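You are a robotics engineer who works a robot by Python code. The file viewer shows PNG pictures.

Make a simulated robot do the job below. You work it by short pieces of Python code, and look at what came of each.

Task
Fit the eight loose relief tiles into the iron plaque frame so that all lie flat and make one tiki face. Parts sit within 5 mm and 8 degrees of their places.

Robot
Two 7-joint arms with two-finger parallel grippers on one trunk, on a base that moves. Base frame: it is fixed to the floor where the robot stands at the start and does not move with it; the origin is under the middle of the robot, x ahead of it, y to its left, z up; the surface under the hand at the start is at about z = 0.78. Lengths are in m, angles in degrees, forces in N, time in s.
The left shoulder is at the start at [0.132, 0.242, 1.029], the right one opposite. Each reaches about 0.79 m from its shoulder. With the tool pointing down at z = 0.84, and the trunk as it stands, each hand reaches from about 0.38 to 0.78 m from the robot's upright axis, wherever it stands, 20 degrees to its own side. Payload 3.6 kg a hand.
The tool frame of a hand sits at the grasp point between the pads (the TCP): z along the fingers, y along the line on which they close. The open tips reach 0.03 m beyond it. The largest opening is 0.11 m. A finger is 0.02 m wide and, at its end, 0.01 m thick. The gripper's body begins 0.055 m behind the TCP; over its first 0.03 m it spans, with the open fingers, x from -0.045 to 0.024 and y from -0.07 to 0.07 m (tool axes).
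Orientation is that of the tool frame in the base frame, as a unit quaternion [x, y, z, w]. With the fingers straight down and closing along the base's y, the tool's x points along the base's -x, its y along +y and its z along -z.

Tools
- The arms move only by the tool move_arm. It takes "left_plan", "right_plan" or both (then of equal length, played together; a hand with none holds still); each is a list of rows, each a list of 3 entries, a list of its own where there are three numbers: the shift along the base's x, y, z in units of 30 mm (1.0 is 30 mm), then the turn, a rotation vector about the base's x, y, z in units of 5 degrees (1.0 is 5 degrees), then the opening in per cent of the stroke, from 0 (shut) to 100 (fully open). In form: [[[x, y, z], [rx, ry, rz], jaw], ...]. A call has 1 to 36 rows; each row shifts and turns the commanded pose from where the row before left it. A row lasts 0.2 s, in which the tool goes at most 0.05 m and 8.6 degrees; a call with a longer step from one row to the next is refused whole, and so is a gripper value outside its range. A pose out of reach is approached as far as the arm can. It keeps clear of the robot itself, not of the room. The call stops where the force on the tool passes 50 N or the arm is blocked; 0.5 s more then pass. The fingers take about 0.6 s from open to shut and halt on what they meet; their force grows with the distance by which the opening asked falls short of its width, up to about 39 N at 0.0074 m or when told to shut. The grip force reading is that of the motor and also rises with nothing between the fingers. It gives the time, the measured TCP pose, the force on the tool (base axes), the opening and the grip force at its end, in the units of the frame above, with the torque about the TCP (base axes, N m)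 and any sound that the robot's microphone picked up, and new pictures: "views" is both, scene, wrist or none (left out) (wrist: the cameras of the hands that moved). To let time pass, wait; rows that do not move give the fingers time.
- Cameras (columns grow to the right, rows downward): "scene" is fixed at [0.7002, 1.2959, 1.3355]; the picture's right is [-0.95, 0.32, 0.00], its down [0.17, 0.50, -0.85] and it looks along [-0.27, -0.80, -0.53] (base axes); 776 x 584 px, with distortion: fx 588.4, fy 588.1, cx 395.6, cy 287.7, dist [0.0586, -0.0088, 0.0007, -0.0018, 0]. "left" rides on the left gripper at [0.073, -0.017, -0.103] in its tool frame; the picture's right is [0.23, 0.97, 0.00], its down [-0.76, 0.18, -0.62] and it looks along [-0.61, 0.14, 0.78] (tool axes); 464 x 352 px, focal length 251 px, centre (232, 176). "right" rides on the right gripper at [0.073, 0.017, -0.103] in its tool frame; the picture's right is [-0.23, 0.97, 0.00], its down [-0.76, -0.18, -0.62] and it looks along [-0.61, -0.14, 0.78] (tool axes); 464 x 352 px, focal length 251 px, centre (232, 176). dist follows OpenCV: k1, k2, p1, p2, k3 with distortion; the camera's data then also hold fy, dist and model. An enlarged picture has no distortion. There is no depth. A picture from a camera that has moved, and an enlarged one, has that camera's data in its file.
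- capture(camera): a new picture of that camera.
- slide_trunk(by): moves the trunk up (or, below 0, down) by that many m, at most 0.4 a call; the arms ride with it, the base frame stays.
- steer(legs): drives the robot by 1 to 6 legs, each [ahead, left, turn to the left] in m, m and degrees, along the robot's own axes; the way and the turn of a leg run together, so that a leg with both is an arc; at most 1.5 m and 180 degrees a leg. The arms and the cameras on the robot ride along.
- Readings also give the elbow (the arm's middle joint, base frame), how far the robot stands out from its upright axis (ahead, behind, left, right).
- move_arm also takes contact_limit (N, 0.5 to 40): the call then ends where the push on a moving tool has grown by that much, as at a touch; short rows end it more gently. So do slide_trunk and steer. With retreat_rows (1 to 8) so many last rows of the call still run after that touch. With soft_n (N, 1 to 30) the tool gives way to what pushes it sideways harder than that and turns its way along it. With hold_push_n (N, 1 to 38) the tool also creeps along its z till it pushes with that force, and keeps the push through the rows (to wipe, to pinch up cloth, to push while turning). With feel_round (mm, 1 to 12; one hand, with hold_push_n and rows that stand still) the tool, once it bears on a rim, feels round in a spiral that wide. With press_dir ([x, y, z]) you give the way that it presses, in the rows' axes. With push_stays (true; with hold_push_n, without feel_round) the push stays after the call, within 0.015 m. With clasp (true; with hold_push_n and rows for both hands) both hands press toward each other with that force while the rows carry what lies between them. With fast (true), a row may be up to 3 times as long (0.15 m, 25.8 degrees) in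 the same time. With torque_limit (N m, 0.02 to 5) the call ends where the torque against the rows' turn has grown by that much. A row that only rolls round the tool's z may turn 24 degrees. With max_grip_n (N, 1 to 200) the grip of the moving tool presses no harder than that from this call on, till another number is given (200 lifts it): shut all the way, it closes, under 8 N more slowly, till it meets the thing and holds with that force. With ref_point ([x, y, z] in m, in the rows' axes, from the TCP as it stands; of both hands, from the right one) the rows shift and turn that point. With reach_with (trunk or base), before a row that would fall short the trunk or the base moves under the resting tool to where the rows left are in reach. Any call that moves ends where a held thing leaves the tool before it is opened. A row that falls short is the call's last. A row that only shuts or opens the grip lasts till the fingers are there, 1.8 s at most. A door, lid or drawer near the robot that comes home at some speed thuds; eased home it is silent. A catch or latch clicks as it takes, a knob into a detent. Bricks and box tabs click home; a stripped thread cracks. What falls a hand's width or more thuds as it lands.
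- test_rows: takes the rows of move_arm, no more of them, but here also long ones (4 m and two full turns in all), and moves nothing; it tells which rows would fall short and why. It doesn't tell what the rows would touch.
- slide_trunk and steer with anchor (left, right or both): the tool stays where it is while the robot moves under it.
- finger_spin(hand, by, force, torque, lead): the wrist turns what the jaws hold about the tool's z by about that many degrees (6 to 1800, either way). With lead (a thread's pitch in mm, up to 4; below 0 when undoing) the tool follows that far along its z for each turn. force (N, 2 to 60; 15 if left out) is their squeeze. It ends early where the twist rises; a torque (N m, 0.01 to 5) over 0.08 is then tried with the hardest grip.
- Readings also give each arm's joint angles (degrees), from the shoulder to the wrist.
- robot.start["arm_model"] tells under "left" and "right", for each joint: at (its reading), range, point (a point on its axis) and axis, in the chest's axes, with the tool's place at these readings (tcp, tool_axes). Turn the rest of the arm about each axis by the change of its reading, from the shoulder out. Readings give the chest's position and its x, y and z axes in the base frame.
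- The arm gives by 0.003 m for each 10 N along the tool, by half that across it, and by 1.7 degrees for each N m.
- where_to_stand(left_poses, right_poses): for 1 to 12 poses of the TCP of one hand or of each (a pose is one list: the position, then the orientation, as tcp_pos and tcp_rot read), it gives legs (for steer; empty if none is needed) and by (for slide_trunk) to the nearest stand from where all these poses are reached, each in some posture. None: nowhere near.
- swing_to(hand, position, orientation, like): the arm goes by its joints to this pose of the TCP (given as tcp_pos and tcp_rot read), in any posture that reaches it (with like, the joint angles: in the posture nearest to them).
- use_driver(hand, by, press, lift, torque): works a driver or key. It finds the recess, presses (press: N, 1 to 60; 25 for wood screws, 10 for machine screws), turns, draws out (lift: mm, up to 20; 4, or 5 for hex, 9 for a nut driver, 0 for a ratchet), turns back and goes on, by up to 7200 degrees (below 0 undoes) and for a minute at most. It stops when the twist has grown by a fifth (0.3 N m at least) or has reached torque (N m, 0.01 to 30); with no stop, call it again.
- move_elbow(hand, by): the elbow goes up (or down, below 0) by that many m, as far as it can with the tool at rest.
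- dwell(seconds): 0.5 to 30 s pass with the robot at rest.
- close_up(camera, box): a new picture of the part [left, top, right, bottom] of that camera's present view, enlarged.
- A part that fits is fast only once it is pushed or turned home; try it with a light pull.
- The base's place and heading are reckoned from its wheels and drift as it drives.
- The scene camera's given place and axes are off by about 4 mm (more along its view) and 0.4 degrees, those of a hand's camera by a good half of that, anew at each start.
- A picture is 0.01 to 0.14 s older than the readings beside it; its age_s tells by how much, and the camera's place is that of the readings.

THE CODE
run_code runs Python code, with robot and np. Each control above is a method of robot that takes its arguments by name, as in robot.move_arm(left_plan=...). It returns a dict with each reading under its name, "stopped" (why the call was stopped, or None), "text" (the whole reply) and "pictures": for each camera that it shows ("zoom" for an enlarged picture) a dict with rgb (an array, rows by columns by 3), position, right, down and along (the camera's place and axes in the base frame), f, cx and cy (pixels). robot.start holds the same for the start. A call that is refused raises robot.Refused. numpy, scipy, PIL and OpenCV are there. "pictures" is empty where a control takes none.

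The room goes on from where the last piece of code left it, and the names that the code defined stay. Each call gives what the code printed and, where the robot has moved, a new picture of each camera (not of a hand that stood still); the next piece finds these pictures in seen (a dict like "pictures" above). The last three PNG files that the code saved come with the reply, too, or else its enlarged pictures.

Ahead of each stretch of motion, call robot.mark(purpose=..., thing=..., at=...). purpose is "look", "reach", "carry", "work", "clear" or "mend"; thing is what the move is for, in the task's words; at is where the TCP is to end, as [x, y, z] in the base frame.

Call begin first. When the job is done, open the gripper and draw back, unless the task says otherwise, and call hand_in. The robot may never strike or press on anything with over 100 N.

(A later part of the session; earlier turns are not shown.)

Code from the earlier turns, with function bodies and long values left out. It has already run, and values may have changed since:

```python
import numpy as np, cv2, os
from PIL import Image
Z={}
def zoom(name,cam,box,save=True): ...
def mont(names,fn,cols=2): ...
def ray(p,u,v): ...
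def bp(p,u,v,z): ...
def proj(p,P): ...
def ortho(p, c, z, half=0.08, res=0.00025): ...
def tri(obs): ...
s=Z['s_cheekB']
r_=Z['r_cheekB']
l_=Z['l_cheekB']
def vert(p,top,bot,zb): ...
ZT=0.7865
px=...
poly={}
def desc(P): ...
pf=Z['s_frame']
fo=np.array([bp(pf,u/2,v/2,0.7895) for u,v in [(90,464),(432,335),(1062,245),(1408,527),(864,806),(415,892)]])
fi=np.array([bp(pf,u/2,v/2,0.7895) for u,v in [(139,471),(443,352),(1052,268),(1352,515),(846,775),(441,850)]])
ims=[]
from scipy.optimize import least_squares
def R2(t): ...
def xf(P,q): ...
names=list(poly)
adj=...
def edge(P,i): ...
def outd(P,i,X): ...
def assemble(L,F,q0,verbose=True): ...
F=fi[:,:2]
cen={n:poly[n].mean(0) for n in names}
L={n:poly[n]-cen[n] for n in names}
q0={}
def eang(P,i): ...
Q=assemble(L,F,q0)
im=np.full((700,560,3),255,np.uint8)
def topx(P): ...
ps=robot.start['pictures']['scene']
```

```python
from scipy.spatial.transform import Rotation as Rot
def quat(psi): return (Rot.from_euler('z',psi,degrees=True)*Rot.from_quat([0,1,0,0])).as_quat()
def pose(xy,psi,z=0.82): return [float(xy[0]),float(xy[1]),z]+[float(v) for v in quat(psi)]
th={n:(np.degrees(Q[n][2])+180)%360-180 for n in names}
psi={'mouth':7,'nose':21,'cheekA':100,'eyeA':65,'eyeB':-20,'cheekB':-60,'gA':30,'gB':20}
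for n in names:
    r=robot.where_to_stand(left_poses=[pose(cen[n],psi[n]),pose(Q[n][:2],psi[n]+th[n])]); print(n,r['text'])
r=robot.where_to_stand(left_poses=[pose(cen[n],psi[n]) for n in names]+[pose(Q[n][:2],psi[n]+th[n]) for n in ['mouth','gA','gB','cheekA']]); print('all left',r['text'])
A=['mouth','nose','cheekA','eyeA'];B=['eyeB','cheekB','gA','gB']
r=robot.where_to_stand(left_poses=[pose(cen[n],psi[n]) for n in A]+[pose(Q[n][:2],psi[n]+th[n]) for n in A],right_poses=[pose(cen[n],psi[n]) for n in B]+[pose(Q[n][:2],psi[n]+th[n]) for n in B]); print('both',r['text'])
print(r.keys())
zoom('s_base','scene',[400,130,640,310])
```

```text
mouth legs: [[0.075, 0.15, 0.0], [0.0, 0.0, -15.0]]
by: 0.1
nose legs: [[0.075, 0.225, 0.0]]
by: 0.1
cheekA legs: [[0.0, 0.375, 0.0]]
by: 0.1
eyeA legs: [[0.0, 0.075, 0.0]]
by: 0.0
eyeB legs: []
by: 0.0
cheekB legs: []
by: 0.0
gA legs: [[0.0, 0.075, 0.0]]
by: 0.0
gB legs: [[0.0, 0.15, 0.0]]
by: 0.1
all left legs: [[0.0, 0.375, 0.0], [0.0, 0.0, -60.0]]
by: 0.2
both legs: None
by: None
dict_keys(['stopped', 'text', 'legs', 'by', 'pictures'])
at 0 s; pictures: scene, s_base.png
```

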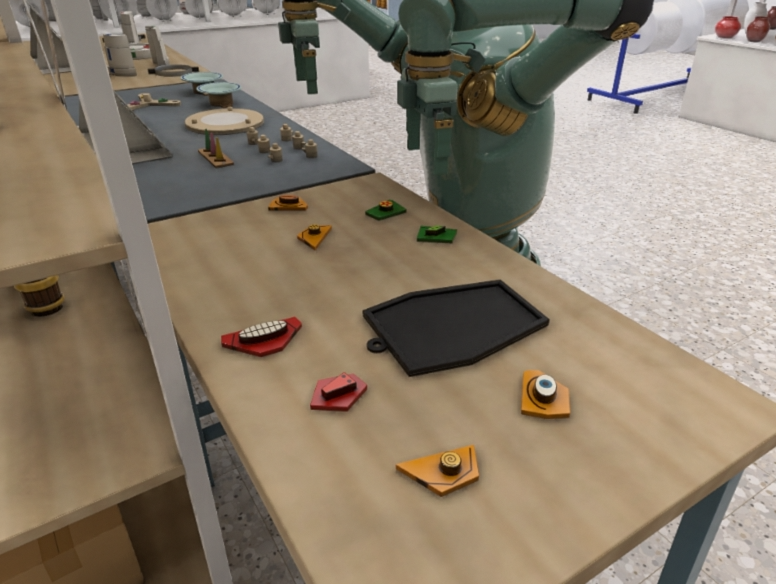

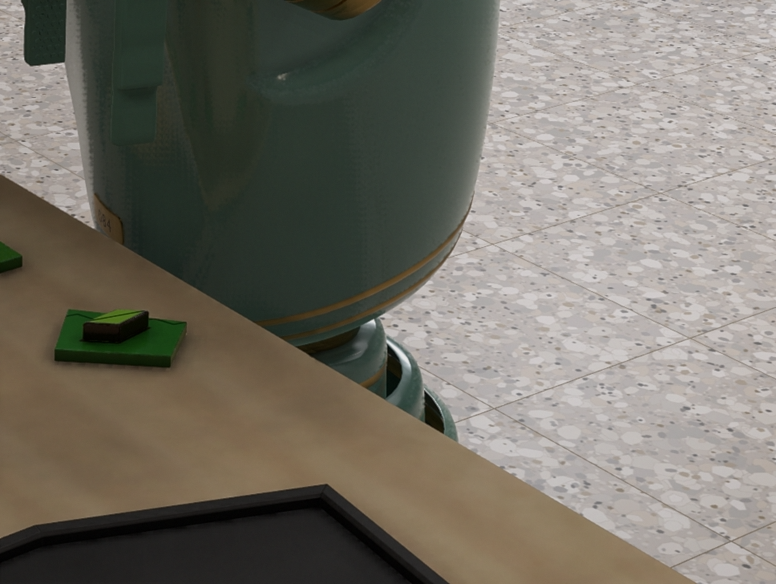

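```python
AM=robot.start['arm_model']
def fk(side,q,all=False):
    m=AM[side]; T=np.eye(4); pts=[]; axs=[]
    for i in range(7):
        a=np.array(m['axis'][i]);a/=np.linalg.norm(a);p=np.array(m['point'][i])
        pts.append(T[:3,:3]@p+T[:3,3]); axs.append(T[:3,:3]@a)
        Rm=Rot.from_rotvec(a*np.radians(q[i]-m['at'][i])).as_matrix(); G=np.eye(4);G[:3,:3]=Rm;G[:3,3]=p-Rm@p; T=T@G
    P=T[:3,:3]@np.array(m['tcp'])+T[:3,3]; Rt=T[:3,:3]@np.array(m['tool_axes']).T
    return (P,Rt,np.array(pts),np.array(axs)) if all else (P,Rt)
def chestT(base=(0,0,0),pos=None,ax=None):
    pos=np.array(robot.start['chest position'] if pos is None else pos); ax=np.array(robot.start['chest axes'] if ax is None else ax).T
    Rb=Rot.from_euler('z',base[2],degrees=True).as_matrix()
    return Rb@pos+[base[0],base[1],0],Rb@ax
def ik(side,P,psi,q0,ch,it=80,margin=3):
    cp,cR=ch; Pt=cR.T@(np.array(P)-cp); Rt=cR.T@Rot.from_quat(quat(psi)).as_matrix()
    rg=np.array(AM[side]['range']); q=np.array(q0,float)
    for k in range(it):
        p,Rr,pts,axs=fk(side,q,True)
        e=np.r_[Pt-p,0.3*Rot.from_matrix(Rt@Rr.T).as_rotvec()]
        if np.linalg.norm(e)<2e-4: break
        J=np.vstack([np.cross(axs,p-pts).T,0.3*axs.T])
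        w=np.ones(7)
        for _ in range(3):
            Jw=J*w; dq=w*(Jw.T@np.linalg.solve(Jw@Jw.T+1e-4*np.eye(6),e))
            hit=((q<=rg[:,0]+margin+1e-6)&(dq<0))|((q>=rg[:,1]-margin-1e-6)&(dq>0))
            if not hit.any(): break
            w[hit]=0
        dq=np.degrees(dq); dq*=min(1,10/max(1e-9,abs(dq).max())); q=np.clip(q+dq,rg[:,0]+margin,rg[:,1]-margin)
    return q,np.linalg.norm(e),cR@pts[3]+cp
ch=chestT(); qs=robot.start['left_joint angles']
p,Rr=fk('left',qs); print(ch[1]@p+ch[0],(ch[1]@Rr).round(3))
for n in names:
    for lab,xy,ps_ in [('pick',cen[n],psi[n]),('place',Q[n][:2],psi[n]+th[n])]:
        q,e,el=ik('left',[*xy,0.82],ps_,qs,ch); print(n,lab,round(ps_),q.round(0),round(e*1000,1),el.round(2))
for uv in [(428,190),(425,150),(547,190),(552,140),(535,222)]:
    d=ray(ps,*uv); t=(0-ps['position'][1])/d[1]; print(uv,(ps['position']+t*d).round(3))
for n in ['mouth','nose','cheekA','gB','gA','eyeB']:
    d=(np.array([*cen[n],0.82])-np.array(robot.start['left_tcp_pos']))/0.03
    print(n,robot.test_rows(left_plan=[[d.tolist(),[0,0,psi[n]/5],50]])['text'])
```

```text
[0.36115946 0.44851214 1.04008165] [[-1.    -0.003  0.   ]
 [-0.002  1.     0.   ]
 [-0.     0.    -1.   ]]
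mouth pick 7 [-63. 143.  41.  26. 161. -94.  17.] 1.0 [0.39 0.42 1.05]
mouth place -83 [ 99. 124. -89. 119. 121. -97. -59.] 0.1 [-0.02  0.52  1.06]
nose pick 21 [-63. 128.  39.  21. 161. -94.  12.] 24.5 [0.34 0.48 1.04]
nose place 7 [ 61. 113. -63. 108. 124. -81.  27.] 0.1 [0.07 0.54 1.11]
cheekA pick 100 [-56. 115.  35.  18. 156. -84.  66.] 113.5 [0.3  0.51 1.03]
cheekA place -61 [ 85. 113. -80. 101. 124. -92. -46.] 0.0 [0.04 0.54 1.07]
eyeA pick 65 [ 49.  99. -53.  52. 137. -93.  47.] 0.0 [0.13 0.55 1.06]
eyeA place 97 [ 19. 116. -37.  91. 139. -68.  98.] 0.0 [0.15 0.53 1.15]
eyeB pick -20 [-63. 144.  78. 113. 117. -85.  80.] 94.8 [0.4  0.4  1.06]
eyeB place -69 [ 64. 103. -57. 109. 122. -92. -32.] 0.0 [0.11 0.55 1.07]
cheekB pick -60 [-40. 144.  45. 112. 126. -69.  20.] 0.0 [0.37 0.41 1.15]
cheekB place 59 [ 45. 122. -56. 121. 123. -65.  81.] 0.0 [0.08 0.52 1.17]
gA pick 30 [-63. 144.  77. 141. 119. -95. 162.] 26.0 [0.4  0.4  1.06]
gA place -69 [  51.   92.  -38.   96.  123. -102.  -33.] 0.0 [0.16 0.55 1.04]
gB pick 20 [ -57.   98.   66.  141.  126. -103.  110.] 93.8 [0.2  0.55 1.04]
gB place -37 [  50.   89.  -35.   79.  123. -106.  -14.] 0.0 [0.16 0.55 1.02]
(428, 190) [0.177 0.    0.758]
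(425, 150) [0.188 0.    0.863]
(547, 190) [-0.174  0.     0.712]
(552, 140) [-0.167  0.     0.852]
(535, 222) [-0.15   0.     0.619]
mouth every row is in reach
nose left hand would fall short: row 1 (row 1: joint 1, 5 at its end (1 is at the shoulder); short by 0.03 m and 2.0 degrees; the last pose is in reach with the trunk moved by -0.1 m; with reach_with the robot looks for a place from which the rows are in reach)
cheekA left hand would fall short: row 1 (row 1: joint 5 at its end (1 is at the shoulder); short by 0.131 m and 27.0 degrees; no clear posture reaches the last pose from here; it does with the base 0.141 m ahead and 0.141 to the left; with reach_with the robot looks for a place from which the rows are in reach)
gB left hand would fall short: row 1 (row 1: joint 4 at its end (1 is at the shoulder); short by 0.147 m and 10.0 degrees; the last pose is in reach with the trunk moved by 0.15 m; with reach_with the robot looks for a place from which the rows are in reach)
gA left hand would fall short: row 1 (row 1: joint 4 at its end (1 is at the shoulder); short by 0.208 m and 16.0 degrees; the last pose is in reach with the trunk moved by 0.05 m; with reach_with the robot looks for a place from which the rows are in reach)
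eyeB left hand would fall short: row 1 (row 1: the arm would meet the other arm; short by 0.109 m and 5.0 degrees; another posture of the arm reaches the last pose; with reach_with the robot looks for a place from which the rows are in reach)
at 0 s; pictures: scene
```

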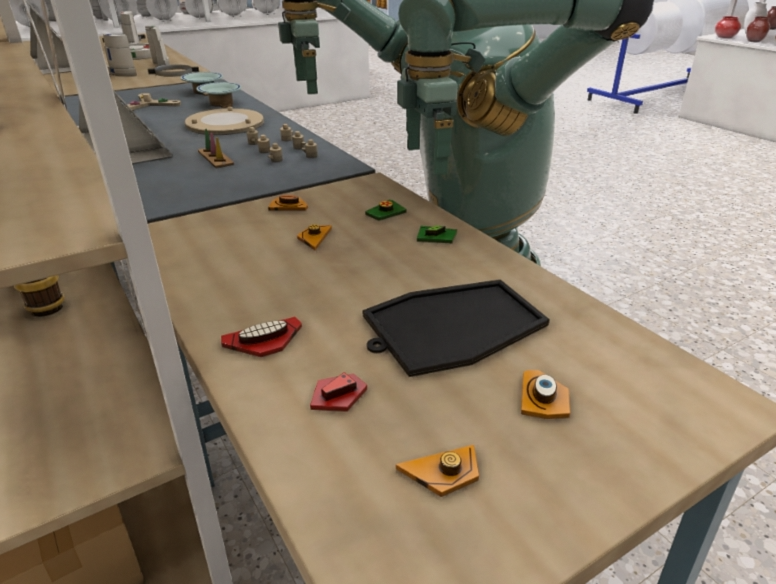

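```python
import time
TA=np.radians(14.3); tX=np.array([np.cos(TA),np.sin(TA)]); tY=np.array([-np.sin(TA),np.cos(TA)])
opts={'mouth':[7],'nose':[21.5,-68.5,111.5],'eyeA':[65.4,-114.6],'eyeB':[-20,160],'gB':[20,60],'gA':[50,90],'cheekA':[80,120],'cheekB':[-60,-20]}
def marg(side,q):
    rg=np.array(AM[side]['range']); return np.minimum(q-rg[:,0],rg[:,1]-q)
def ev(side,n,base):
    ch=chestT(base); best=None
    for ps_ in opts[n]:
        q0_=robot.start[side+'_joint angles']
        qa,ea,_=ik(side,[*cen[n],0.82],ps_,q0_,ch,it=40,margin=5)
        if ea>1e-3: continue
        qb,eb,_=ik(side,[*Q[n][:2],0.82],ps_+th[n],q0_,ch,it=40,margin=5)
        if eb>1e-3: continue
        best=(ps_,int(qa[3]),int(qb[3])); break
    return best
t0=time.time()
for X0,Y0,h in [(0,0.3,0),(0,0.4,0),(0,0.5,0),(0,0.4,14),(0,0.5,14),(0,0.45,7),(0,0.55,7),(0,0.45,25)]:
    b=X0*tX+Y0*tY; base=(b[0],b[1],h)
    print(X0,Y0,h)
    for side,ns in [('left',['mouth','nose','cheekA','eyeA','gB']),('right',['mouth','eyeB','cheekB','gA','gB'])]:
        print('  ',side,{n:ev(side,n,base) for n in ns})
print(time.time()-t0)
```

```text
0 0.3 0
   left {'mouth': None, 'nose': (21.5, 63, 134), 'cheekA': (80, 62, 137), 'eyeA': (65.4, 119, 122), 'gB': None}
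   right {'mouth': None, 'eyeB': None, 'cheekB': None, 'gA': None, 'gB': None}
0 0.4 0
   left {'mouth': None, 'nose': None, 'cheekA': (80, 74, 135), 'eyeA': (-114.6, 127, 119), 'gB': None}
   right {'mouth': None, 'eyeB': (-20, 73, 66), 'cheekB': None, 'gA': None, 'gB': None}
0 0.5 0
   left {'mouth': None, 'nose': None, 'cheekA': (80, 79, 126), 'eyeA': None, 'gB': None}
   right {'mouth': None, 'eyeB': None, 'cheekB': None, 'gA': None, 'gB': None}
0 0.4 14
   left {'mouth': None, 'nose': None, 'cheekA': None, 'eyeA': None, 'gB': None}
   right {'mouth': None, 'eyeB': (-20, 87, 89), 'cheekB': (-60, 100, 103), 'gA': None, 'gB': None}
0 0.5 14
   left {'mouth': None, 'nose': None, 'cheekA': None, 'eyeA': None, 'gB': None}
   right {'mouth': None, 'eyeB': None, 'cheekB': (-60, 92, 118), 'gA': None, 'gB': None}
0 0.45 7
   left {'mouth': None, 'nose': None, 'cheekA': (80, 69, 124), 'eyeA': None, 'gB': None}
   right {'mouth': None, 'eyeB': None, 'cheekB': (-60, 89, 103), 'gA': None, 'gB': None}
0 0.55 7
   left {'mouth': None, 'nose': None, 'cheekA': None, 'eyeA': None, 'gB': None}
   right {'mouth': None, 'eyeB': None, 'cheekB': (-60, 78, 115), 'gA': None, 'gB': None}
0 0.45 25
   left {'mouth': None, 'nose': None, 'cheekA': None, 'eyeA': None, 'gB': None}
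   right {'mouth': None, 'eyeB': None, 'cheekB': (-60, 105, 124), 'gA': None, 'gB': None}
7.09131121635437
at 0 s; pictures: none, as the robot has not moved
```

```python
def reachmap(side,ch,N=1500000,zt=0.82,mg=5,seed=0):
    rng=np.random.default_rng(seed); m=AM[side]; rg=np.array(m['range']); cp,cR=ch
    q=rng.uniform(rg[:4,0]+mg,rg[:4,1]-mg,(N,4))
    ax=[np.array(a)/np.linalg.norm(a) for a in m['axis']]; pt=[np.array(p) for p in m['point']]
    W=np.tile(pt[5],(N,1)); El=np.tile(pt[3],(N,1)); Rs=[]
    for i in [3,2,1,0]:
        Ri=Rot.from_rotvec(np.radians(q[:,i]-m['at'][i])[:,None]*ax[i]); W=Ri.apply(W-pt[i])+pt[i]; El=Ri.apply(El-pt[i])+pt[i]; Rs.append(Ri)
    Wb=W@cR.T+cp; Eb=El@cR.T+cp; k=(abs(Wb[:,2]-(zt+0.19))<0.012)&(Eb[:,2]>0.92)
    Rt=Rs[3][k]*Rs[2][k]*Rs[1][k]*Rs[0][k]
    dz=Rt.inv().apply(cR.T@[0,0,-1.]); tz=np.array(m['tool_axes'][2])
    # q6 from angle to axis5, q5 from azimuth
    q6=np.sign(m['at'][5])*np.degrees(np.arccos(np.clip(dz@ax[4]*np.sign(tz@ax[4])*np.sign(np.cos(np.radians(m['at'][5]))),-1,1)))
    e1=tz-ax[4]*(tz@ax[4]);e1/=np.linalg.norm(e1);e2=np.cross(ax[4],e1)
    q5=(m['at'][4]+np.degrees(np.arctan2(dz@e2,dz@e1))+180)%360-180
    return Wb[k],Eb[k],np.c_[q[k],q5,q6]
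ims=[]
RM={}
for side in ['left','right']:
    W,E,q=reachmap(side,chestT()); RM[side]=(W,E,q)
    row=[]
    for br in [q[:,1]>90,q[:,1]<90]:
        ok=br&(abs(q[:,4])<159)&(abs(q[:,5])<130)&(E[:,2]>0.98)
        im=np.full((500,750,3),255,np.uint8)
        tp=lambda x,y:(int(375-y*420),int(400-x*420))
        for g in np.arange(-0.9,0.91,0.1):
            cv2.line(im,tp(g,-1),tp(g,1),(220,220,220));cv2.line(im,tp(-1,g),tp(1,g),(220,220,220))
        for w,qq in zip(W[ok],q[ok]): cv2.circle(im,tp(w[0],w[1]),1,(255,0,0) if qq[4]*AM[side]['at'][4]>0 else (0,0,255),-1)
        cv2.circle(im,tp(0,0),5,(0,0,0),-1); row.append(im)
    ims.append(np.hstack(row))
Image.fromarray(np.vstack(ims)).save('a.png')
```

```text
at 0 s; pictures: a.png
```

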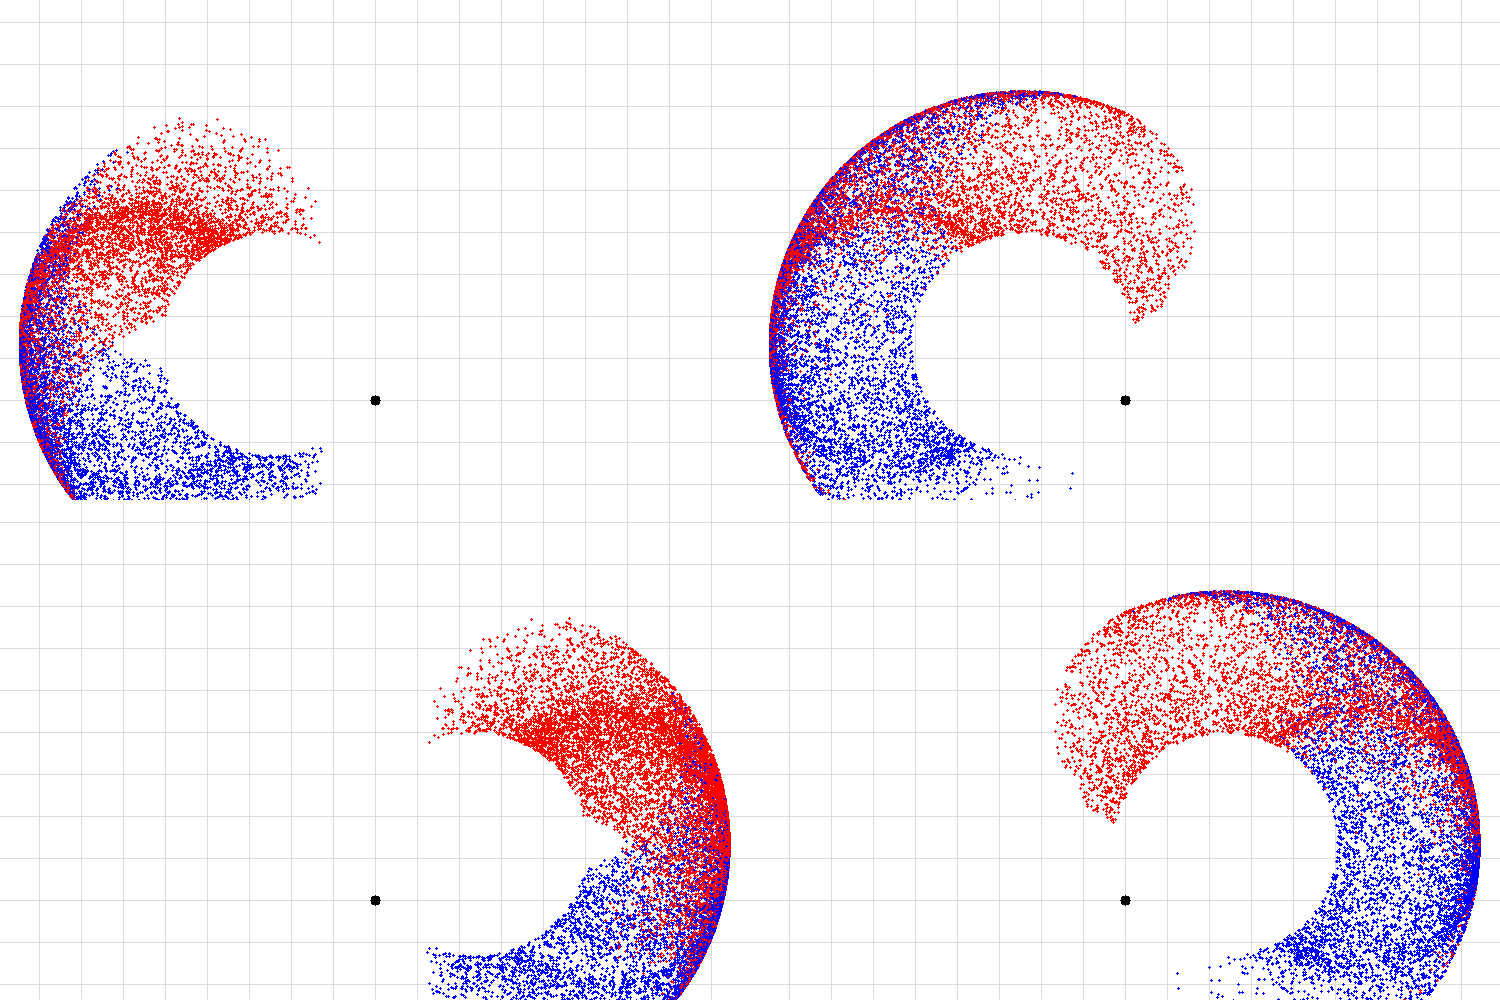

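```python
ZB=0.80
ims=[]
for n in names:
    k=px[n][0]
    im=ortho(Z[k],cen[n],ZB,0.05,0.00025).copy()
    for g in range(0,400,40):
        cv2.line(im,(g,0),(g,6),(0,0,255));cv2.line(im,(0,g),(6,g),(0,0,255))
    ims.append(im)
print(names)
Image.fromarray(np.vstack([np.hstack(ims[:4]),np.hstack(ims[4:])])).save('a.png')
zoom('l_f1','left',[60,85,160,160],False);zoom('l_f2','left',[290,125,390,200],False)
zoom('r_f1','right',[80,130,180,205],False);zoom('r_f2','right',[305,90,405,165],False)
mont(['l_f1','l_f2','r_f1','r_f2'],'b.png')
```

```text
['mouth', 'nose', 'cheekA', 'eyeA', 'eyeB', 'cheekB', 'gA', 'gB']
at 0 s; pictures: a.png, b.png
```

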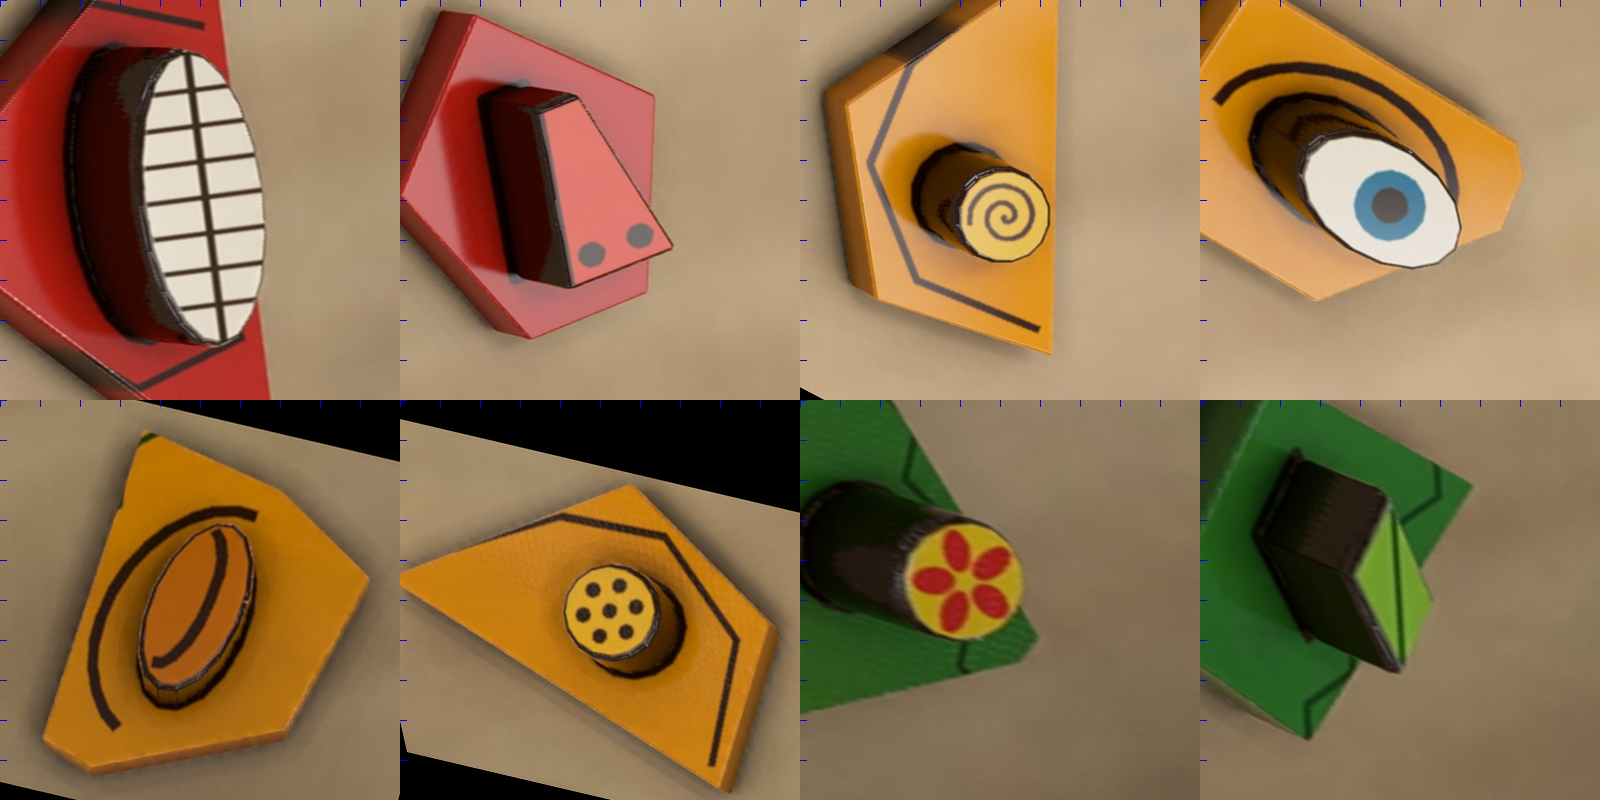

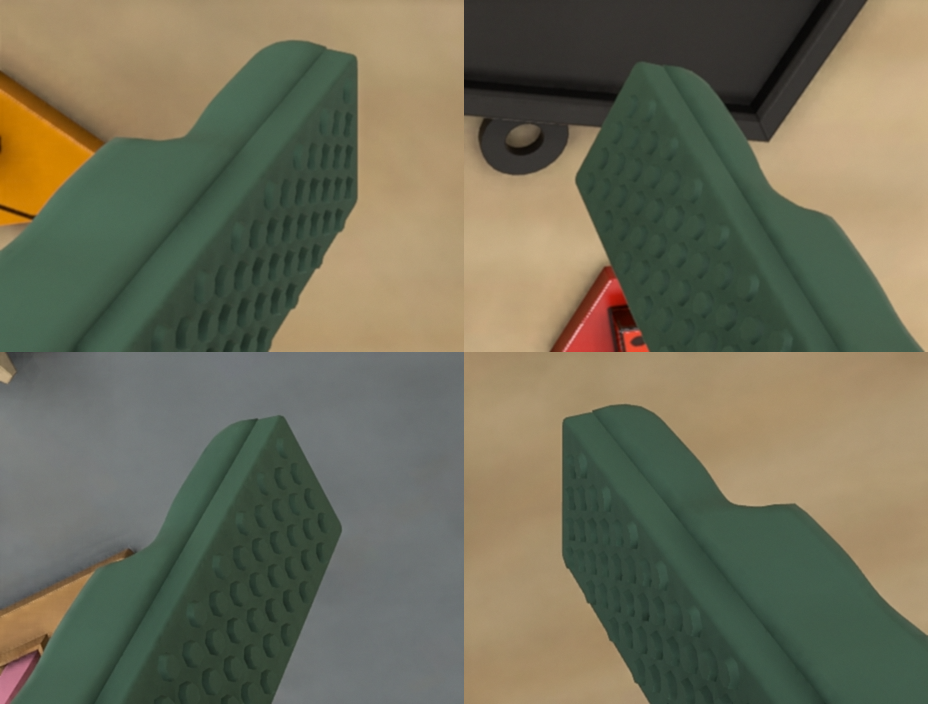

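```python
def o2w(c,u,v,half=0.05,res=0.00025): return np.array([c[0]+half-v*res,c[1]+half-u*res])
boss={'mouth':(204,197),'nose':(191,186),'cheekA':(204,215),'eyeA':(182,200),'eyeB':(197,206),'cheekB':(210,211),'gA':(163,181),'gB':(195,188)}
BL={n:o2w(cen[n],*boss[n])-cen[n] for n in names}
for n in names: print(n,(cen[n]+BL[n]).round(4),xf(BL[n],Q[n]).round(4))
for side,ks,pts in [('left',['l_f1','l_f1','l_f2','l_f2'],[(358,53),(358,204),(638-464,60),(574-464,180)]),('right',['r_f1','r_f1','r_f2','r_f2'],[(281,414-352),(343,530-352),(562-464,417-352),(562-464,566-352)])]:
    Rt=Rot.from_quat(robot.start[side+'_tcp_rot']).as_matrix(); t=np.array(robot.start[side+'_tcp_pos'])
    for k,uv,sg in zip(ks,pts,[-1,-1,1,1]):
        o=Rt.T@(Z[k]['position']-t); d=Rt.T@ray(Z[k],*uv); s_=(sg*0.055-o[1])/d[1]; s2=(0.03-o[2])/d[2]; print(side,((o+s_*d)*1000).round(1),((o+s2*d)*1000).round(1))
ST=dict(robot.start)
def upd(r):
    for k,v in r.items():
        if k not in('pictures','text'): ST[k]=v
    return r
def tcp(h): return np.array(ST[h+'_tcp_pos']),Rot.from_quat(ST[h+'_tcp_rot'])
def yaw(h):
    Rr=(tcp(h)[1]*Rot.from_quat([0,1,0,0]).inv()); return Rr.as_euler('ZYX',degrees=True)
JAW={'left':100,'right':100}
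def plan(h,wps,psi=None,jaw=None,blend=0.04,vmax=0.042,wmax=7.5,yspan=(0,1),jspan=(0,0.6),nmin=2,level=True,n=None):
    p0,R0=tcp(h); y0=yaw(h); P=[p0]+[np.array(w,float) for w in wps]
    pts=[P[0]]
    for i in range(1,len(P)-1):
        a=P[i]-P[i-1];b=P[i+1]-P[i];la=np.linalg.norm(a);lb=np.linalg.norm(b)
        bl=blend[i-1] if isinstance(blend,(list,tuple)) else blend
        s=P[i]-a/la*min(bl,la*0.5);e=P[i]+b/lb*min(bl,lb*0.5)
        for t in np.linspace(0,1,12): pts.append((1-t)**2*s+2*t*(1-t)*P[i]+t*t*e)
    pts.append(P[-1]); pts=np.array(pts); S=np.r_[0,np.cumsum(np.linalg.norm(np.diff(pts,axis=0),axis=1)+1e-9)]
    u=np.linspace(0,1,400); X=np.stack([np.interp(u*S[-1],S,pts[:,i]) for i in range(3)],1)
    dpsi=0 if psi is None else psi-y0[0]
    Y=np.clip((u-yspan[0])/(yspan[1]-yspan[0]),0,1)*dpsi
    c=np.r_[0,np.cumsum(np.maximum(np.linalg.norm(np.diff(X,axis=0),axis=1)/vmax,abs(np.diff(Y))/wmax)+1e-9)]
    N=n or max(nmin,int(np.ceil(c[-1]+2)))
    w=np.minimum(1,np.minimum(np.arange(N)+0.7,N-np.arange(N)-0.3)/2.4); cc=np.r_[0,np.cumsum(w)]/w.sum()*c[-1]
    uu=np.interp(cc,c,u); Xs=np.stack([np.interp(uu,u,X[:,i]) for i in range(3)],1); Ys=np.interp(uu,u,Y)
    tilt=(Rot.from_quat(quat(y0[0]))*R0.inv()).as_rotvec()*(1 if level else 0)
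    Rs=[Rot.from_euler('z',Ys[i],degrees=True)*Rot.from_rotvec(tilt*i/N) for i in range(N+1)]
    j0=JAW[h]; j1=j0 if jaw is None else jaw
    rows=[]
    for i in range(N):
        f=np.clip((uu[i+1]-jspan[0])/(jspan[1]-jspan[0]),0,1)
        rows.append([((Xs[i+1]-Xs[i])/0.03).tolist(),(np.degrees((Rs[i+1]*Rs[i].inv()).as_rotvec())/5).tolist(),float(j0+(j1-j0)*f)])
    return rows
def show(h):
    print(h,'pos',ST[h+'_tcp_pos'],'ypr',yaw(h).round(2),'F',ST[h+'_ft_force'],'w',ST[h+'_grip_width'],'gf',ST[h+'_grip_force'],'q',ST[h+'_joint angles'],'chest',ST['chest position'])
def go(h,rows,**kw):
    r=upd(robot.move_arm(**{h+'_plan':rows},**kw)); JAW[h]=rows[-1][2]
    if r['stopped']: print('STOPPED',r['stopped'])
    ex=[l for l in r['text'].split('\n') if not any(l.startswith(k) for k in robot.start)]
    print(len(rows),'rows',ex); show(h); return r
b=cen['mouth']+BL['mouth']
rows=plan('left',[[b[0]-0.01,b[1],0.92],[b[0],b[1],0.865]],7,45)
print(len(rows),robot.test_rows(left_plan=rows+[[[0,0,-1.55],[0,0,0],45]])['text'])
```

```text
mouth [0.6579 0.5286] [0.2645 0.5715]
nose [0.5802 0.6899] [0.3459 0.5822]
cheekA [0.4857 0.8609] [0.3163 0.631 ]
eyeA [0.3124 0.7821] [0.3837 0.6331]
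eyeB [0.5345 0.0308] [0.394  0.5394]
cheekB [0.5119 0.2015] [0.3278 0.5271]
gA [0.3323 0.1372] [0.4517 0.5565]
gB [0.2726 0.286 ] [0.4438 0.6335]
left [ 14.3 -55.   25.5] [ 12.2 -56.3  30. ]
left [ -5.2 -55.   25.3] [ -8.1 -56.3  30. ]
left [13.3 55.  27.1] [11.9 56.6 30. ]
left [-6.2 55.  27. ] [-8.  56.6 30. ]
right [  9.1 -55.   27.7] [  8.  -56.2  30. ]
right [-10.2 -55.   27.8] [-11.6 -56.2  30. ]
right [ 6.3 55.  32.9] [ 7.7 54.2 30. ]
right [-14.7  55.   33. ] [-12.8  54.1  30. ]
11 every row is in reach
at 0 s; pictures: scene
```

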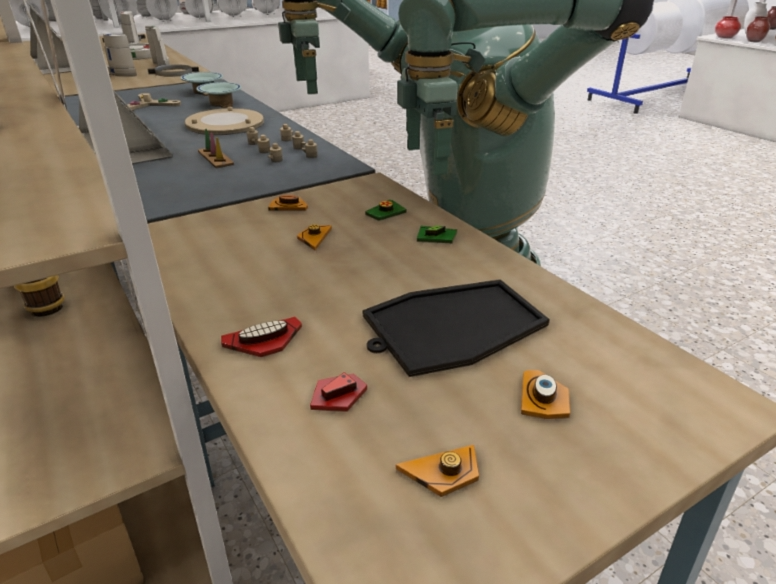

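```python
OBS=[]
def snap(name,h,P,span=90):
    # enlarged picture centred on world point P
    if h=='scene': cp=robot.start['pictures']['scene']; W_,H_=776,584
    else: cp=CAM[h]; W_,H_=464,352
    u,v=proj(cp,P); w=span; hh=span*H_/W_
    u=np.clip(u,w/2,W_-w/2); v=np.clip(v,hh/2,H_-hh/2)
    p=zoom(name,h,[round(u-w/2),round(v-hh/2),round(u+w/2),round(v+hh/2)],False)
    if h!='scene': p['tcp']=tcp(h); p['hand']=h
    return p
CAM={}
def cap(h):
    p=robot.capture(camera=h)['pictures'][h]; CAM[h]=p; p['tcp']=tcp(h); p['hand']=h; return p
for k in ['l_frame','l_cheekB','l_f1','l_f2']: Z[k]['tcp']=tcp('left'); Z[k]['hand']='left'
for k in ['r_eyeB','r_cheekB','r_f1','r_f2']: Z[k]['tcp']=tcp('right'); Z[k]['hand']='right'
cap('left')
for i,P in enumerate(fo): snap('l0_f%d'%i,'left',P,80)
snap('l0_mouth','left',[*cen['mouth'],ZT],80); snap('l0_nose','left',[*cen['nose'],ZT],80); snap('l0_cheekA','left',[*cen['cheekA'],ZT],80)
robot.mark(purpose='reach',thing='mouth tile',at=[float(b[0]),float(b[1]),0.8185])
r=go('left',rows)
Z['l1']=cap('left')
snap('l1_mouth','left',[*cen['mouth'],ZT],240)
Image.fromarray(Z['l1_mouth']['rgb']).save('a.png')
```

```text
11 rows ["left joints allow a turn about the tool's z of: [200.0, -150.0]"]
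left pos [0.6571, 0.5276, 0.8688] ypr [ 7.   -0.01  0.11] F [-0.7, 0.1, 0.2] w 0.0491 gf 0.1 q [-59.2, 141.5, 50.2, 26.0, 155.2, -103.2, 21.9] chest [0.1145, -0.0006, 1.0349]
at 3 s; pictures: scene, left, a.png
```

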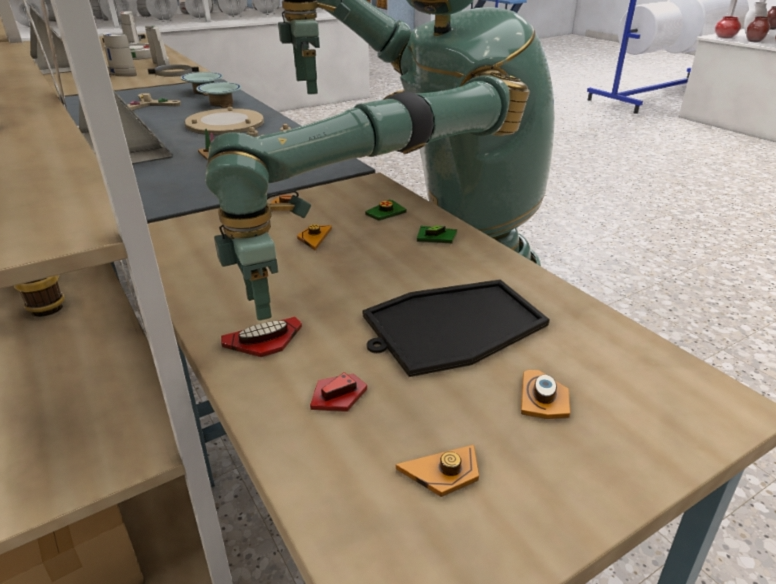

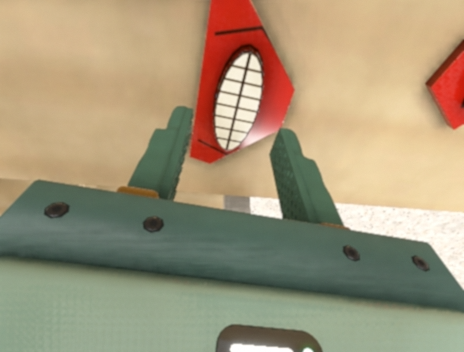

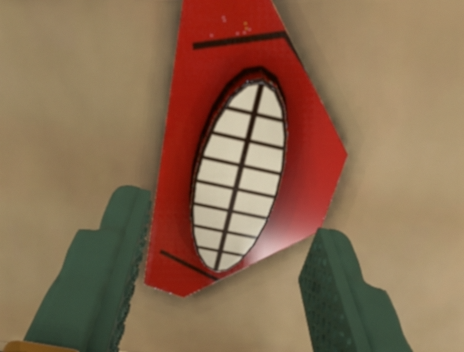

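```python
def hires(name,h,box=None,sc=4):
    W_,H_=(776,584) if h=='scene' else (464,352)
    if box is None: box=[58,0,406,264]
    w,hh=W_//sc,H_//sc
    xs=np.unique(np.clip(np.arange(box[0],box[2],w-4),0,W_-w)); ys=np.unique(np.clip(np.arange(box[1],box[3],hh-4),0,H_-hh))
    xs=[x for i,x in enumerate(xs) if i==0 or xs[i-1]+w<box[2]]; ys=[y for i,y in enumerate(ys) if i==0 or ys[i-1]+hh<box[3]]
    ps_=[robot.close_up(camera=h,box=[int(x),int(y),int(x+w),int(y+hh)])['pictures']['zoom'] for y in ys for x in xs]
    f=ps_[0]['f']
    l=min(-p['cx']*f/p['f'] for p in ps_); t=min(-p['cy']*f/p['f'] for p in ps_)
    rr=max((W_-p['cx'])*f/p['f'] for p in ps_); bb=max((H_-p['cy'])*f/p['f'] for p in ps_)
    Wn,Hn=int(rr-l),int(bb-t); acc=np.zeros((Hn,Wn,3),np.float32); ws=np.zeros((Hn,Wn),np.float32)
    wy=np.minimum(np.arange(H_)+0.1,H_-np.arange(H_)-0.9).clip(0,10); wx=np.minimum(np.arange(W_)+0.1,W_-np.arange(W_)-0.9).clip(0,10); wt=np.outer(wy,wx).astype(np.float32)
    for p in ps_:
        s=f/p['f']; M=np.array([[s,0,-l-p['cx']*s],[0,s,-t-p['cy']*s]])
        w_=cv2.warpAffine(wt,M,(Wn,Hn)); acc+=cv2.warpAffine(p['rgb'],M,(Wn,Hn),borderMode=cv2.BORDER_REPLICATE).astype(np.float32)*w_[...,None]; ws+=w_
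    o={k:ps_[0][k] for k in['position','right','down','along']}; o.update(f=f,cx=-l,cy=-t,rgb=(acc/np.maximum(ws,1e-6)[...,None]).round().astype(np.uint8),hand=h)
    if h!='scene': o['tcp']=tcp(h)
    Z[name]=o; return o
t0=time.time()
p=hires('H1','left',[116,0,464,170]); print(time.time()-t0,p['rgb'].shape,p['f'],p['cx'],p['cy'])
Image.fromarray(p['rgb']).save('a.png')
q=snap('s1_hand','scene',[0.657,0.528,0.83],128)
Image.fromarray(q['rgb']).save('b.png')
Image.fromarray(np.hstack([Z[k]['rgb'] for k in ['l0_mouth','l0_nose','l0_cheekA']])).save('c.png')
```

```text
4.890655517578125 (688, 1392, 3) 1004.4 464.0 704.0
at 3 s; pictures: a.png, b.png, c.png
```

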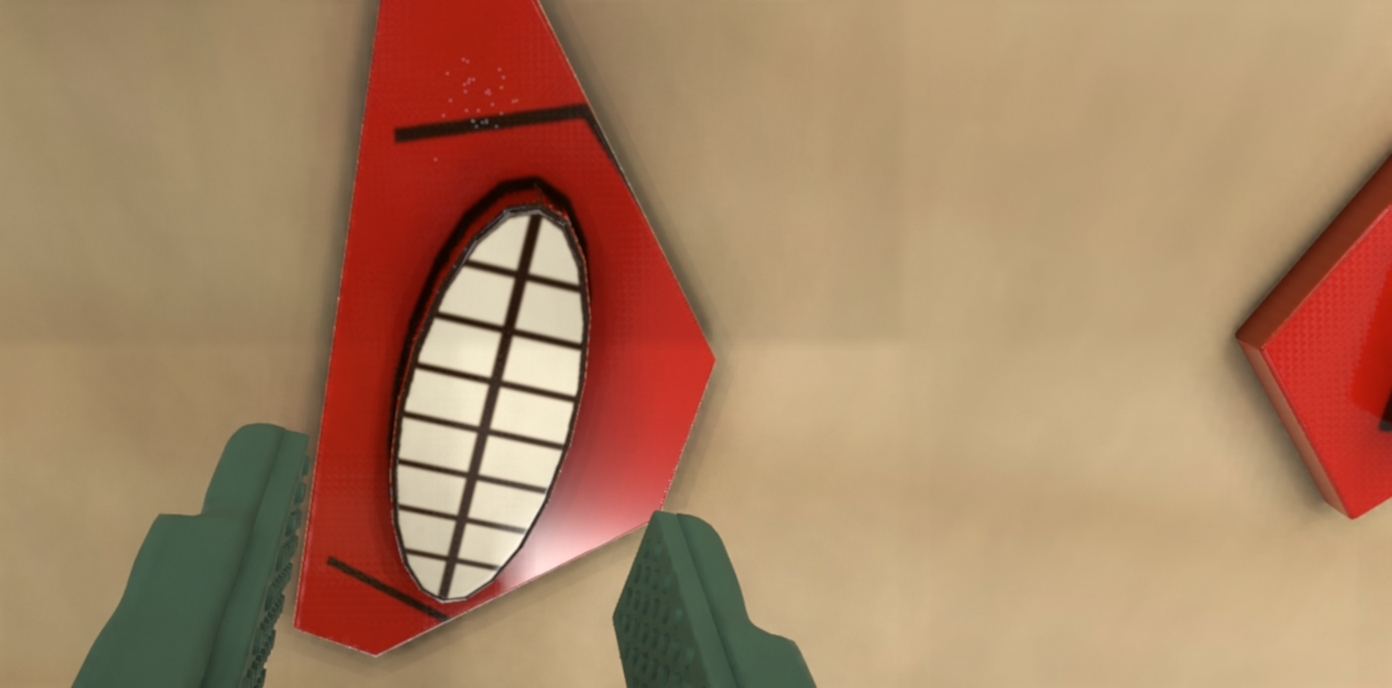

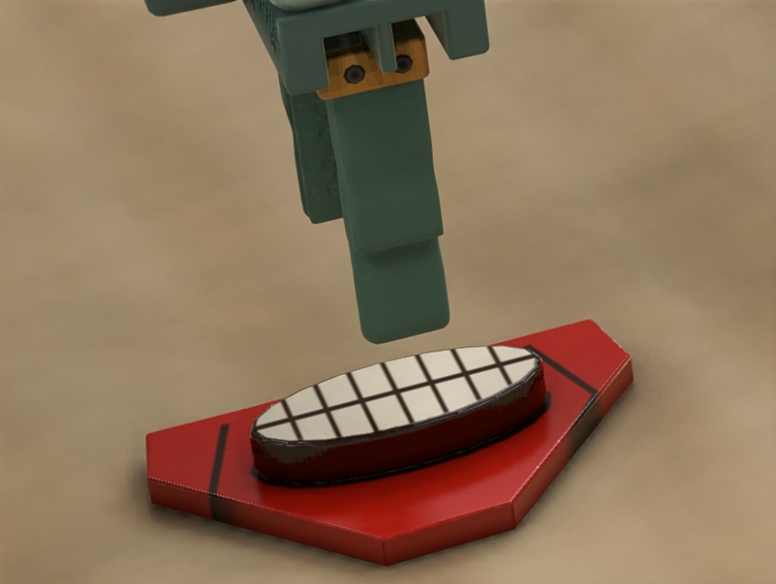

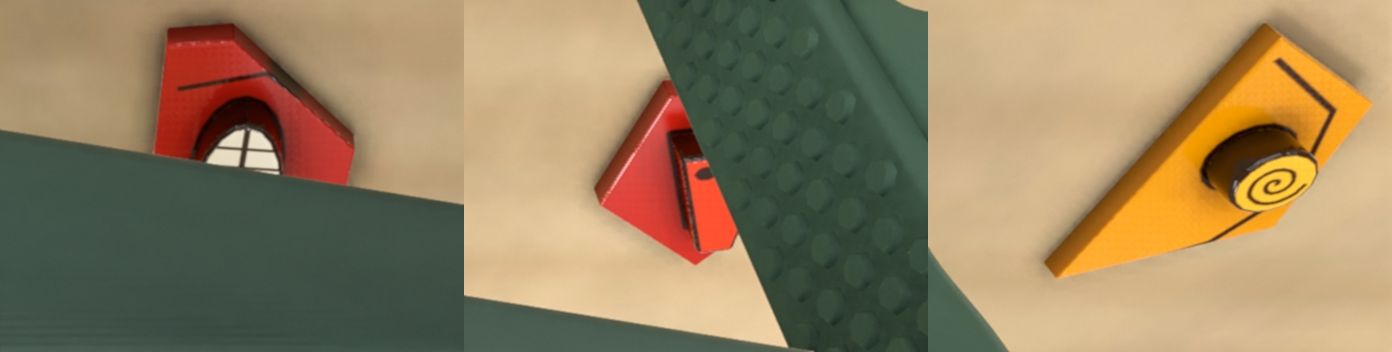

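```python
from scipy.ndimage import map_coordinates, gaussian_filter1d
CAL={'scene':np.zeros(6),'left':np.zeros(6),'right':np.zeros(6)}   # shift (m) and turn (rad) in camera axes
def cc(p,cal=None):
    h=p.get('hand','scene'); c=(cal or CAL)[h]
    R=np.array([p['right'],p['down'],p['along']]).T; U,_,Vt=np.linalg.svd(R); R=U@Vt
    o=dict(p); o['position']=p['position']+R@c[:3]; R2_=R@Rot.from_rotvec(c[3:]).as_matrix()
    o['right'],o['down'],o['along']=R2_.T; return o
def feat(p,kind):
    key='_f'+kind
    if key not in p:
        im=cv2.GaussianBlur(p['rgb'].astype(np.float32),(0,0),0.7); r,g,b_=im[...,0],im[...,1],im[...,2]
        if kind=='red': f=(r-g)/(r+g+20)*1.6
        elif kind=='orange': f=(r-b_)/(r+b_+20)*1.6
        elif kind=='green': f=(g-0.5*(r+b_))/(g+0.5*(r+b_)+20)*2.2
        elif kind=='dark': f=-np.log(r+25)*0.9
        p[key]=f
    return p[key]
def fingermask(p):
    if '_fm' not in p:
        im=cv2.GaussianBlur(p['rgb'].astype(np.float32),(0,0),1.5); r,g,b_=im[...,0],im[...,1],im[...,2]
        m=((g>r*1.13+2)&(b_>0.58*g)&(g>b_*1.05)).astype(np.uint8); m=cv2.morphologyEx(m,cv2.MORPH_OPEN,np.ones((7,7),np.uint8))
        p['_fm']=cv2.dilate(m,np.ones((11,11),np.uint8))
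    return p['_fm']
KIND={'mouth':'red','nose':'red','cheekA':'orange','cheekB':'orange','eyeA':'orange','eyeB':'orange','gA':'green','gB':'green','F':'dark'}
def meas_edge(p,pc,A,B,inside,kind,srch=0.004,thr=0.035,minfrac=0.2,mask=None):
    N=int(np.clip(np.linalg.norm(B-A)/0.0007,12,200)); t=np.linspace(0.05,0.95,N); P3=A+(B-A)*t[:,None]
    dep=(P3-pc['position'])@pc['along']
    if dep.min()<0.02: return None
    uv=proj(pc,P3); a,b_=proj(pc,A),proj(pc,B); tt=(b_-a)/np.linalg.norm(b_-a); n=np.array([-tt[1],tt[0]])
    if (proj(pc,inside)-a)@n>0: n=-n
    sp=max(4,srch*pc['f']/dep.mean()); s=np.arange(-sp,sp,0.5); G=uv[:,None]+s[None,:,None]*n
    H_,W_=p['rgb'].shape[:2]; f=feat(p,kind)
    ok=(G[...,0]>3)&(G[...,0]<W_-4)&(G[...,1]>3)&(G[...,1]<H_-4)
    fm=fingermask(p) if mask is None else (fingermask(p)|mask)
    ok&=map_coordinates(fm,[G[...,1],G[...,0]],order=0,mode='nearest')==0
    pr=map_coordinates(f,[G[...,1],G[...,0]],order=1,mode='nearest'); g=-gaussian_filter1d(pr,2,axis=1,order=1)*2; g[~ok]=0
    i=g.argmax(1); v=g[np.arange(N),i]; k=(v>thr)&(i>0)&(i<len(s)-1)
    i2=np.clip(i,1,len(s)-2); ar=np.arange(N); k&=ok[ar,i2-1]&ok[ar,i2+1]
    if k.sum()<8: return None
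    d=(g[ar,i2-1]-g[ar,i2+1])/(2*(g[ar,i2-1]-2*g[ar,i2]+g[ar,i2+1])-1e-9); off=(s[i2]+0.5*d)[k]; x=((uv-a)@tt)[k]
    rng=np.random.default_rng(0); best=None
    for _ in range(150):
        j=rng.choice(len(x),2,replace=False); sl=(off[j[0]]-off[j[1]])/(x[j[0]]-x[j[1]])
        if abs(sl)>0.1: continue
        inl=abs(off-off[j[0]]-sl*(x-x[j[0]]))<0.7
        if best is None or inl.sum()>best.sum(): best=inl
    if best is None or best.sum()<max(8,min(minfrac*N,20)): return None
    co=np.polyfit(x[best],off[best],1); xe=np.percentile(x[best],[8,92])
    return a+xe[:,None]*tt+np.polyval(co,xe)[:,None]*n, int(best.sum())
def sil(pc,P2,zt,zb,i):
    a,b_=edge(P2,i); side=outd(P2,i,pc['position'][:2])>0; z=zb if side else zt
    return np.r_[a,z],np.r_[b_,z],side
def meas_poly(p,P2,zt,zb,kind,srch=0.004,skip=(),**kw):
    pc=cc(p); out=[]
    for i in range(len(P2)):
        if i in skip: continue
        A,B,side=sil(pc,P2,zt,zb,i); m=meas_edge(p,pc,A,B,np.r_[P2.mean(0),A[2]],kind,srch,**kw)
        if m is not None: out.append((i,side,m[0],m[1]))
    return out
def lres(pc,A,B,uv):
    n=np.cross(A-pc['position'],B-pc['position']); l=np.array([n@pc['right'],n@pc['down'],n@pc['along']]); l/=np.linalg.norm(l[:2])
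    return (uv[:,0]-pc['cx'])*l[0]+(uv[:,1]-pc['cy'])*l[1]+pc['f']*l[2]
def draw(p,ms,im=None):
    im=p['rgb'].copy() if im is None else im
    for i,side,uv,n in ms: cv2.line(im,tuple((uv[0]*16).astype(int).tolist()),tuple((uv[1]*16).astype(int).tolist()),(0,255,255) if side else (0,0,255),1,cv2.LINE_AA,4)
    return im
def sheet(ims,fn,cols=4,w=388,h=292):
    t=[]
    for im in ims:
        s=min(w/im.shape[1],h/im.shape[0]); r=cv2.resize(im,None,fx=s,fy=s,interpolation=cv2.INTER_AREA); c=np.zeros((h,w,3),np.uint8); c[:r.shape[0],:r.shape[1]]=r[:h,:w]; t.append(c)
    while len(t)%cols: t.append(np.zeros((h,w,3),np.uint8))
    Image.fromarray(np.vstack([np.hstack(t[i:i+cols]) for i in range(0,len(t),cols)])).save(fn)
WP={n:poly[n].copy() for n in names}; WP['F']=fo[:,:2].copy()
pairs=[('s_'+n,n) for n in names]+[('s_frame','F'),('l_frame','F'),('r_eyeB','eyeB'),('r_cheekB','cheekB'),('l_cheekB','cheekB'),('H1','mouth'),('H1','nose'),('l0_mouth','mouth'),('l0_nose','nose'),('l0_cheekA','cheekA')]
EO=[];ims=[]
for k,n in pairs:
    ms=meas_poly(Z[k],WP[n],0.7895 if n=='F' else ZT,0.7785,KIND[n],0.007 if k[0]!='s' or n in('eyeB','cheekB') else 0.002)
    EO+=[(k,n)+m for m in ms]; ims.append(draw(Z[k],ms)); print(k,n,[(m[0],m[3]) for m in ms])
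sheet(ims[:9],'a.png',3,560,420); sheet(ims[9:],'b.png',3,560,420)
```

```text
s_mouth mouth [(0, 78), (1, 31), (2, 80), (3, 46), (4, 98), (5, 27)]
s_nose nose [(0, 52), (1, 46), (2, 71), (3, 71), (4, 71)]
s_cheekA cheekA [(0, 143), (1, 66), (2, 72), (3, 91)]
s_eyeA eyeA [(0, 13), (1, 18), (2, 46), (3, 68), (4, 43), (5, 47), (6, 108)]
s_eyeB eyeB [(0, 63), (1, 12), (2, 117), (3, 42), (4, 39), (5, 35)]
s_cheekB cheekB [(0, 145), (1, 84), (2, 63), (3, 35)]
s_gA gA [(0, 77), (1, 12), (2, 82), (3, 105), (4, 59)]
s_gB gB [(0, 74), (1, 57), (2, 103), (3, 82)]
s_frame F [(0, 141), (1, 200), (2, 197), (3, 200), (4, 139), (5, 166)]
l_frame F [(0, 141), (1, 125), (3, 151), (4, 139), (5, 89)]
r_eyeB eyeB [(0, 73), (1, 18), (2, 98), (3, 54), (4, 47), (5, 42)]
r_cheekB cheekB [(0, 141), (1, 65), (2, 60), (3, 64)]
l_cheekB cheekB [(0, 106), (2, 69), (3, 58)]
H1 mouth [(0, 169), (2, 70), (3, 43), (4, 55), (5, 27)]
H1 nose [(0, 49), (4, 50)]
l0_mouth mouth [(0, 82), (1, 30), (2, 66), (3, 22)]
l0_nose nose [(0, 69), (3, 17), (4, 71)]
l0_cheekA cheekA [(0, 143), (1, 46), (2, 46), (3, 84)]
at 3 s; pictures: a.png, b.png
```

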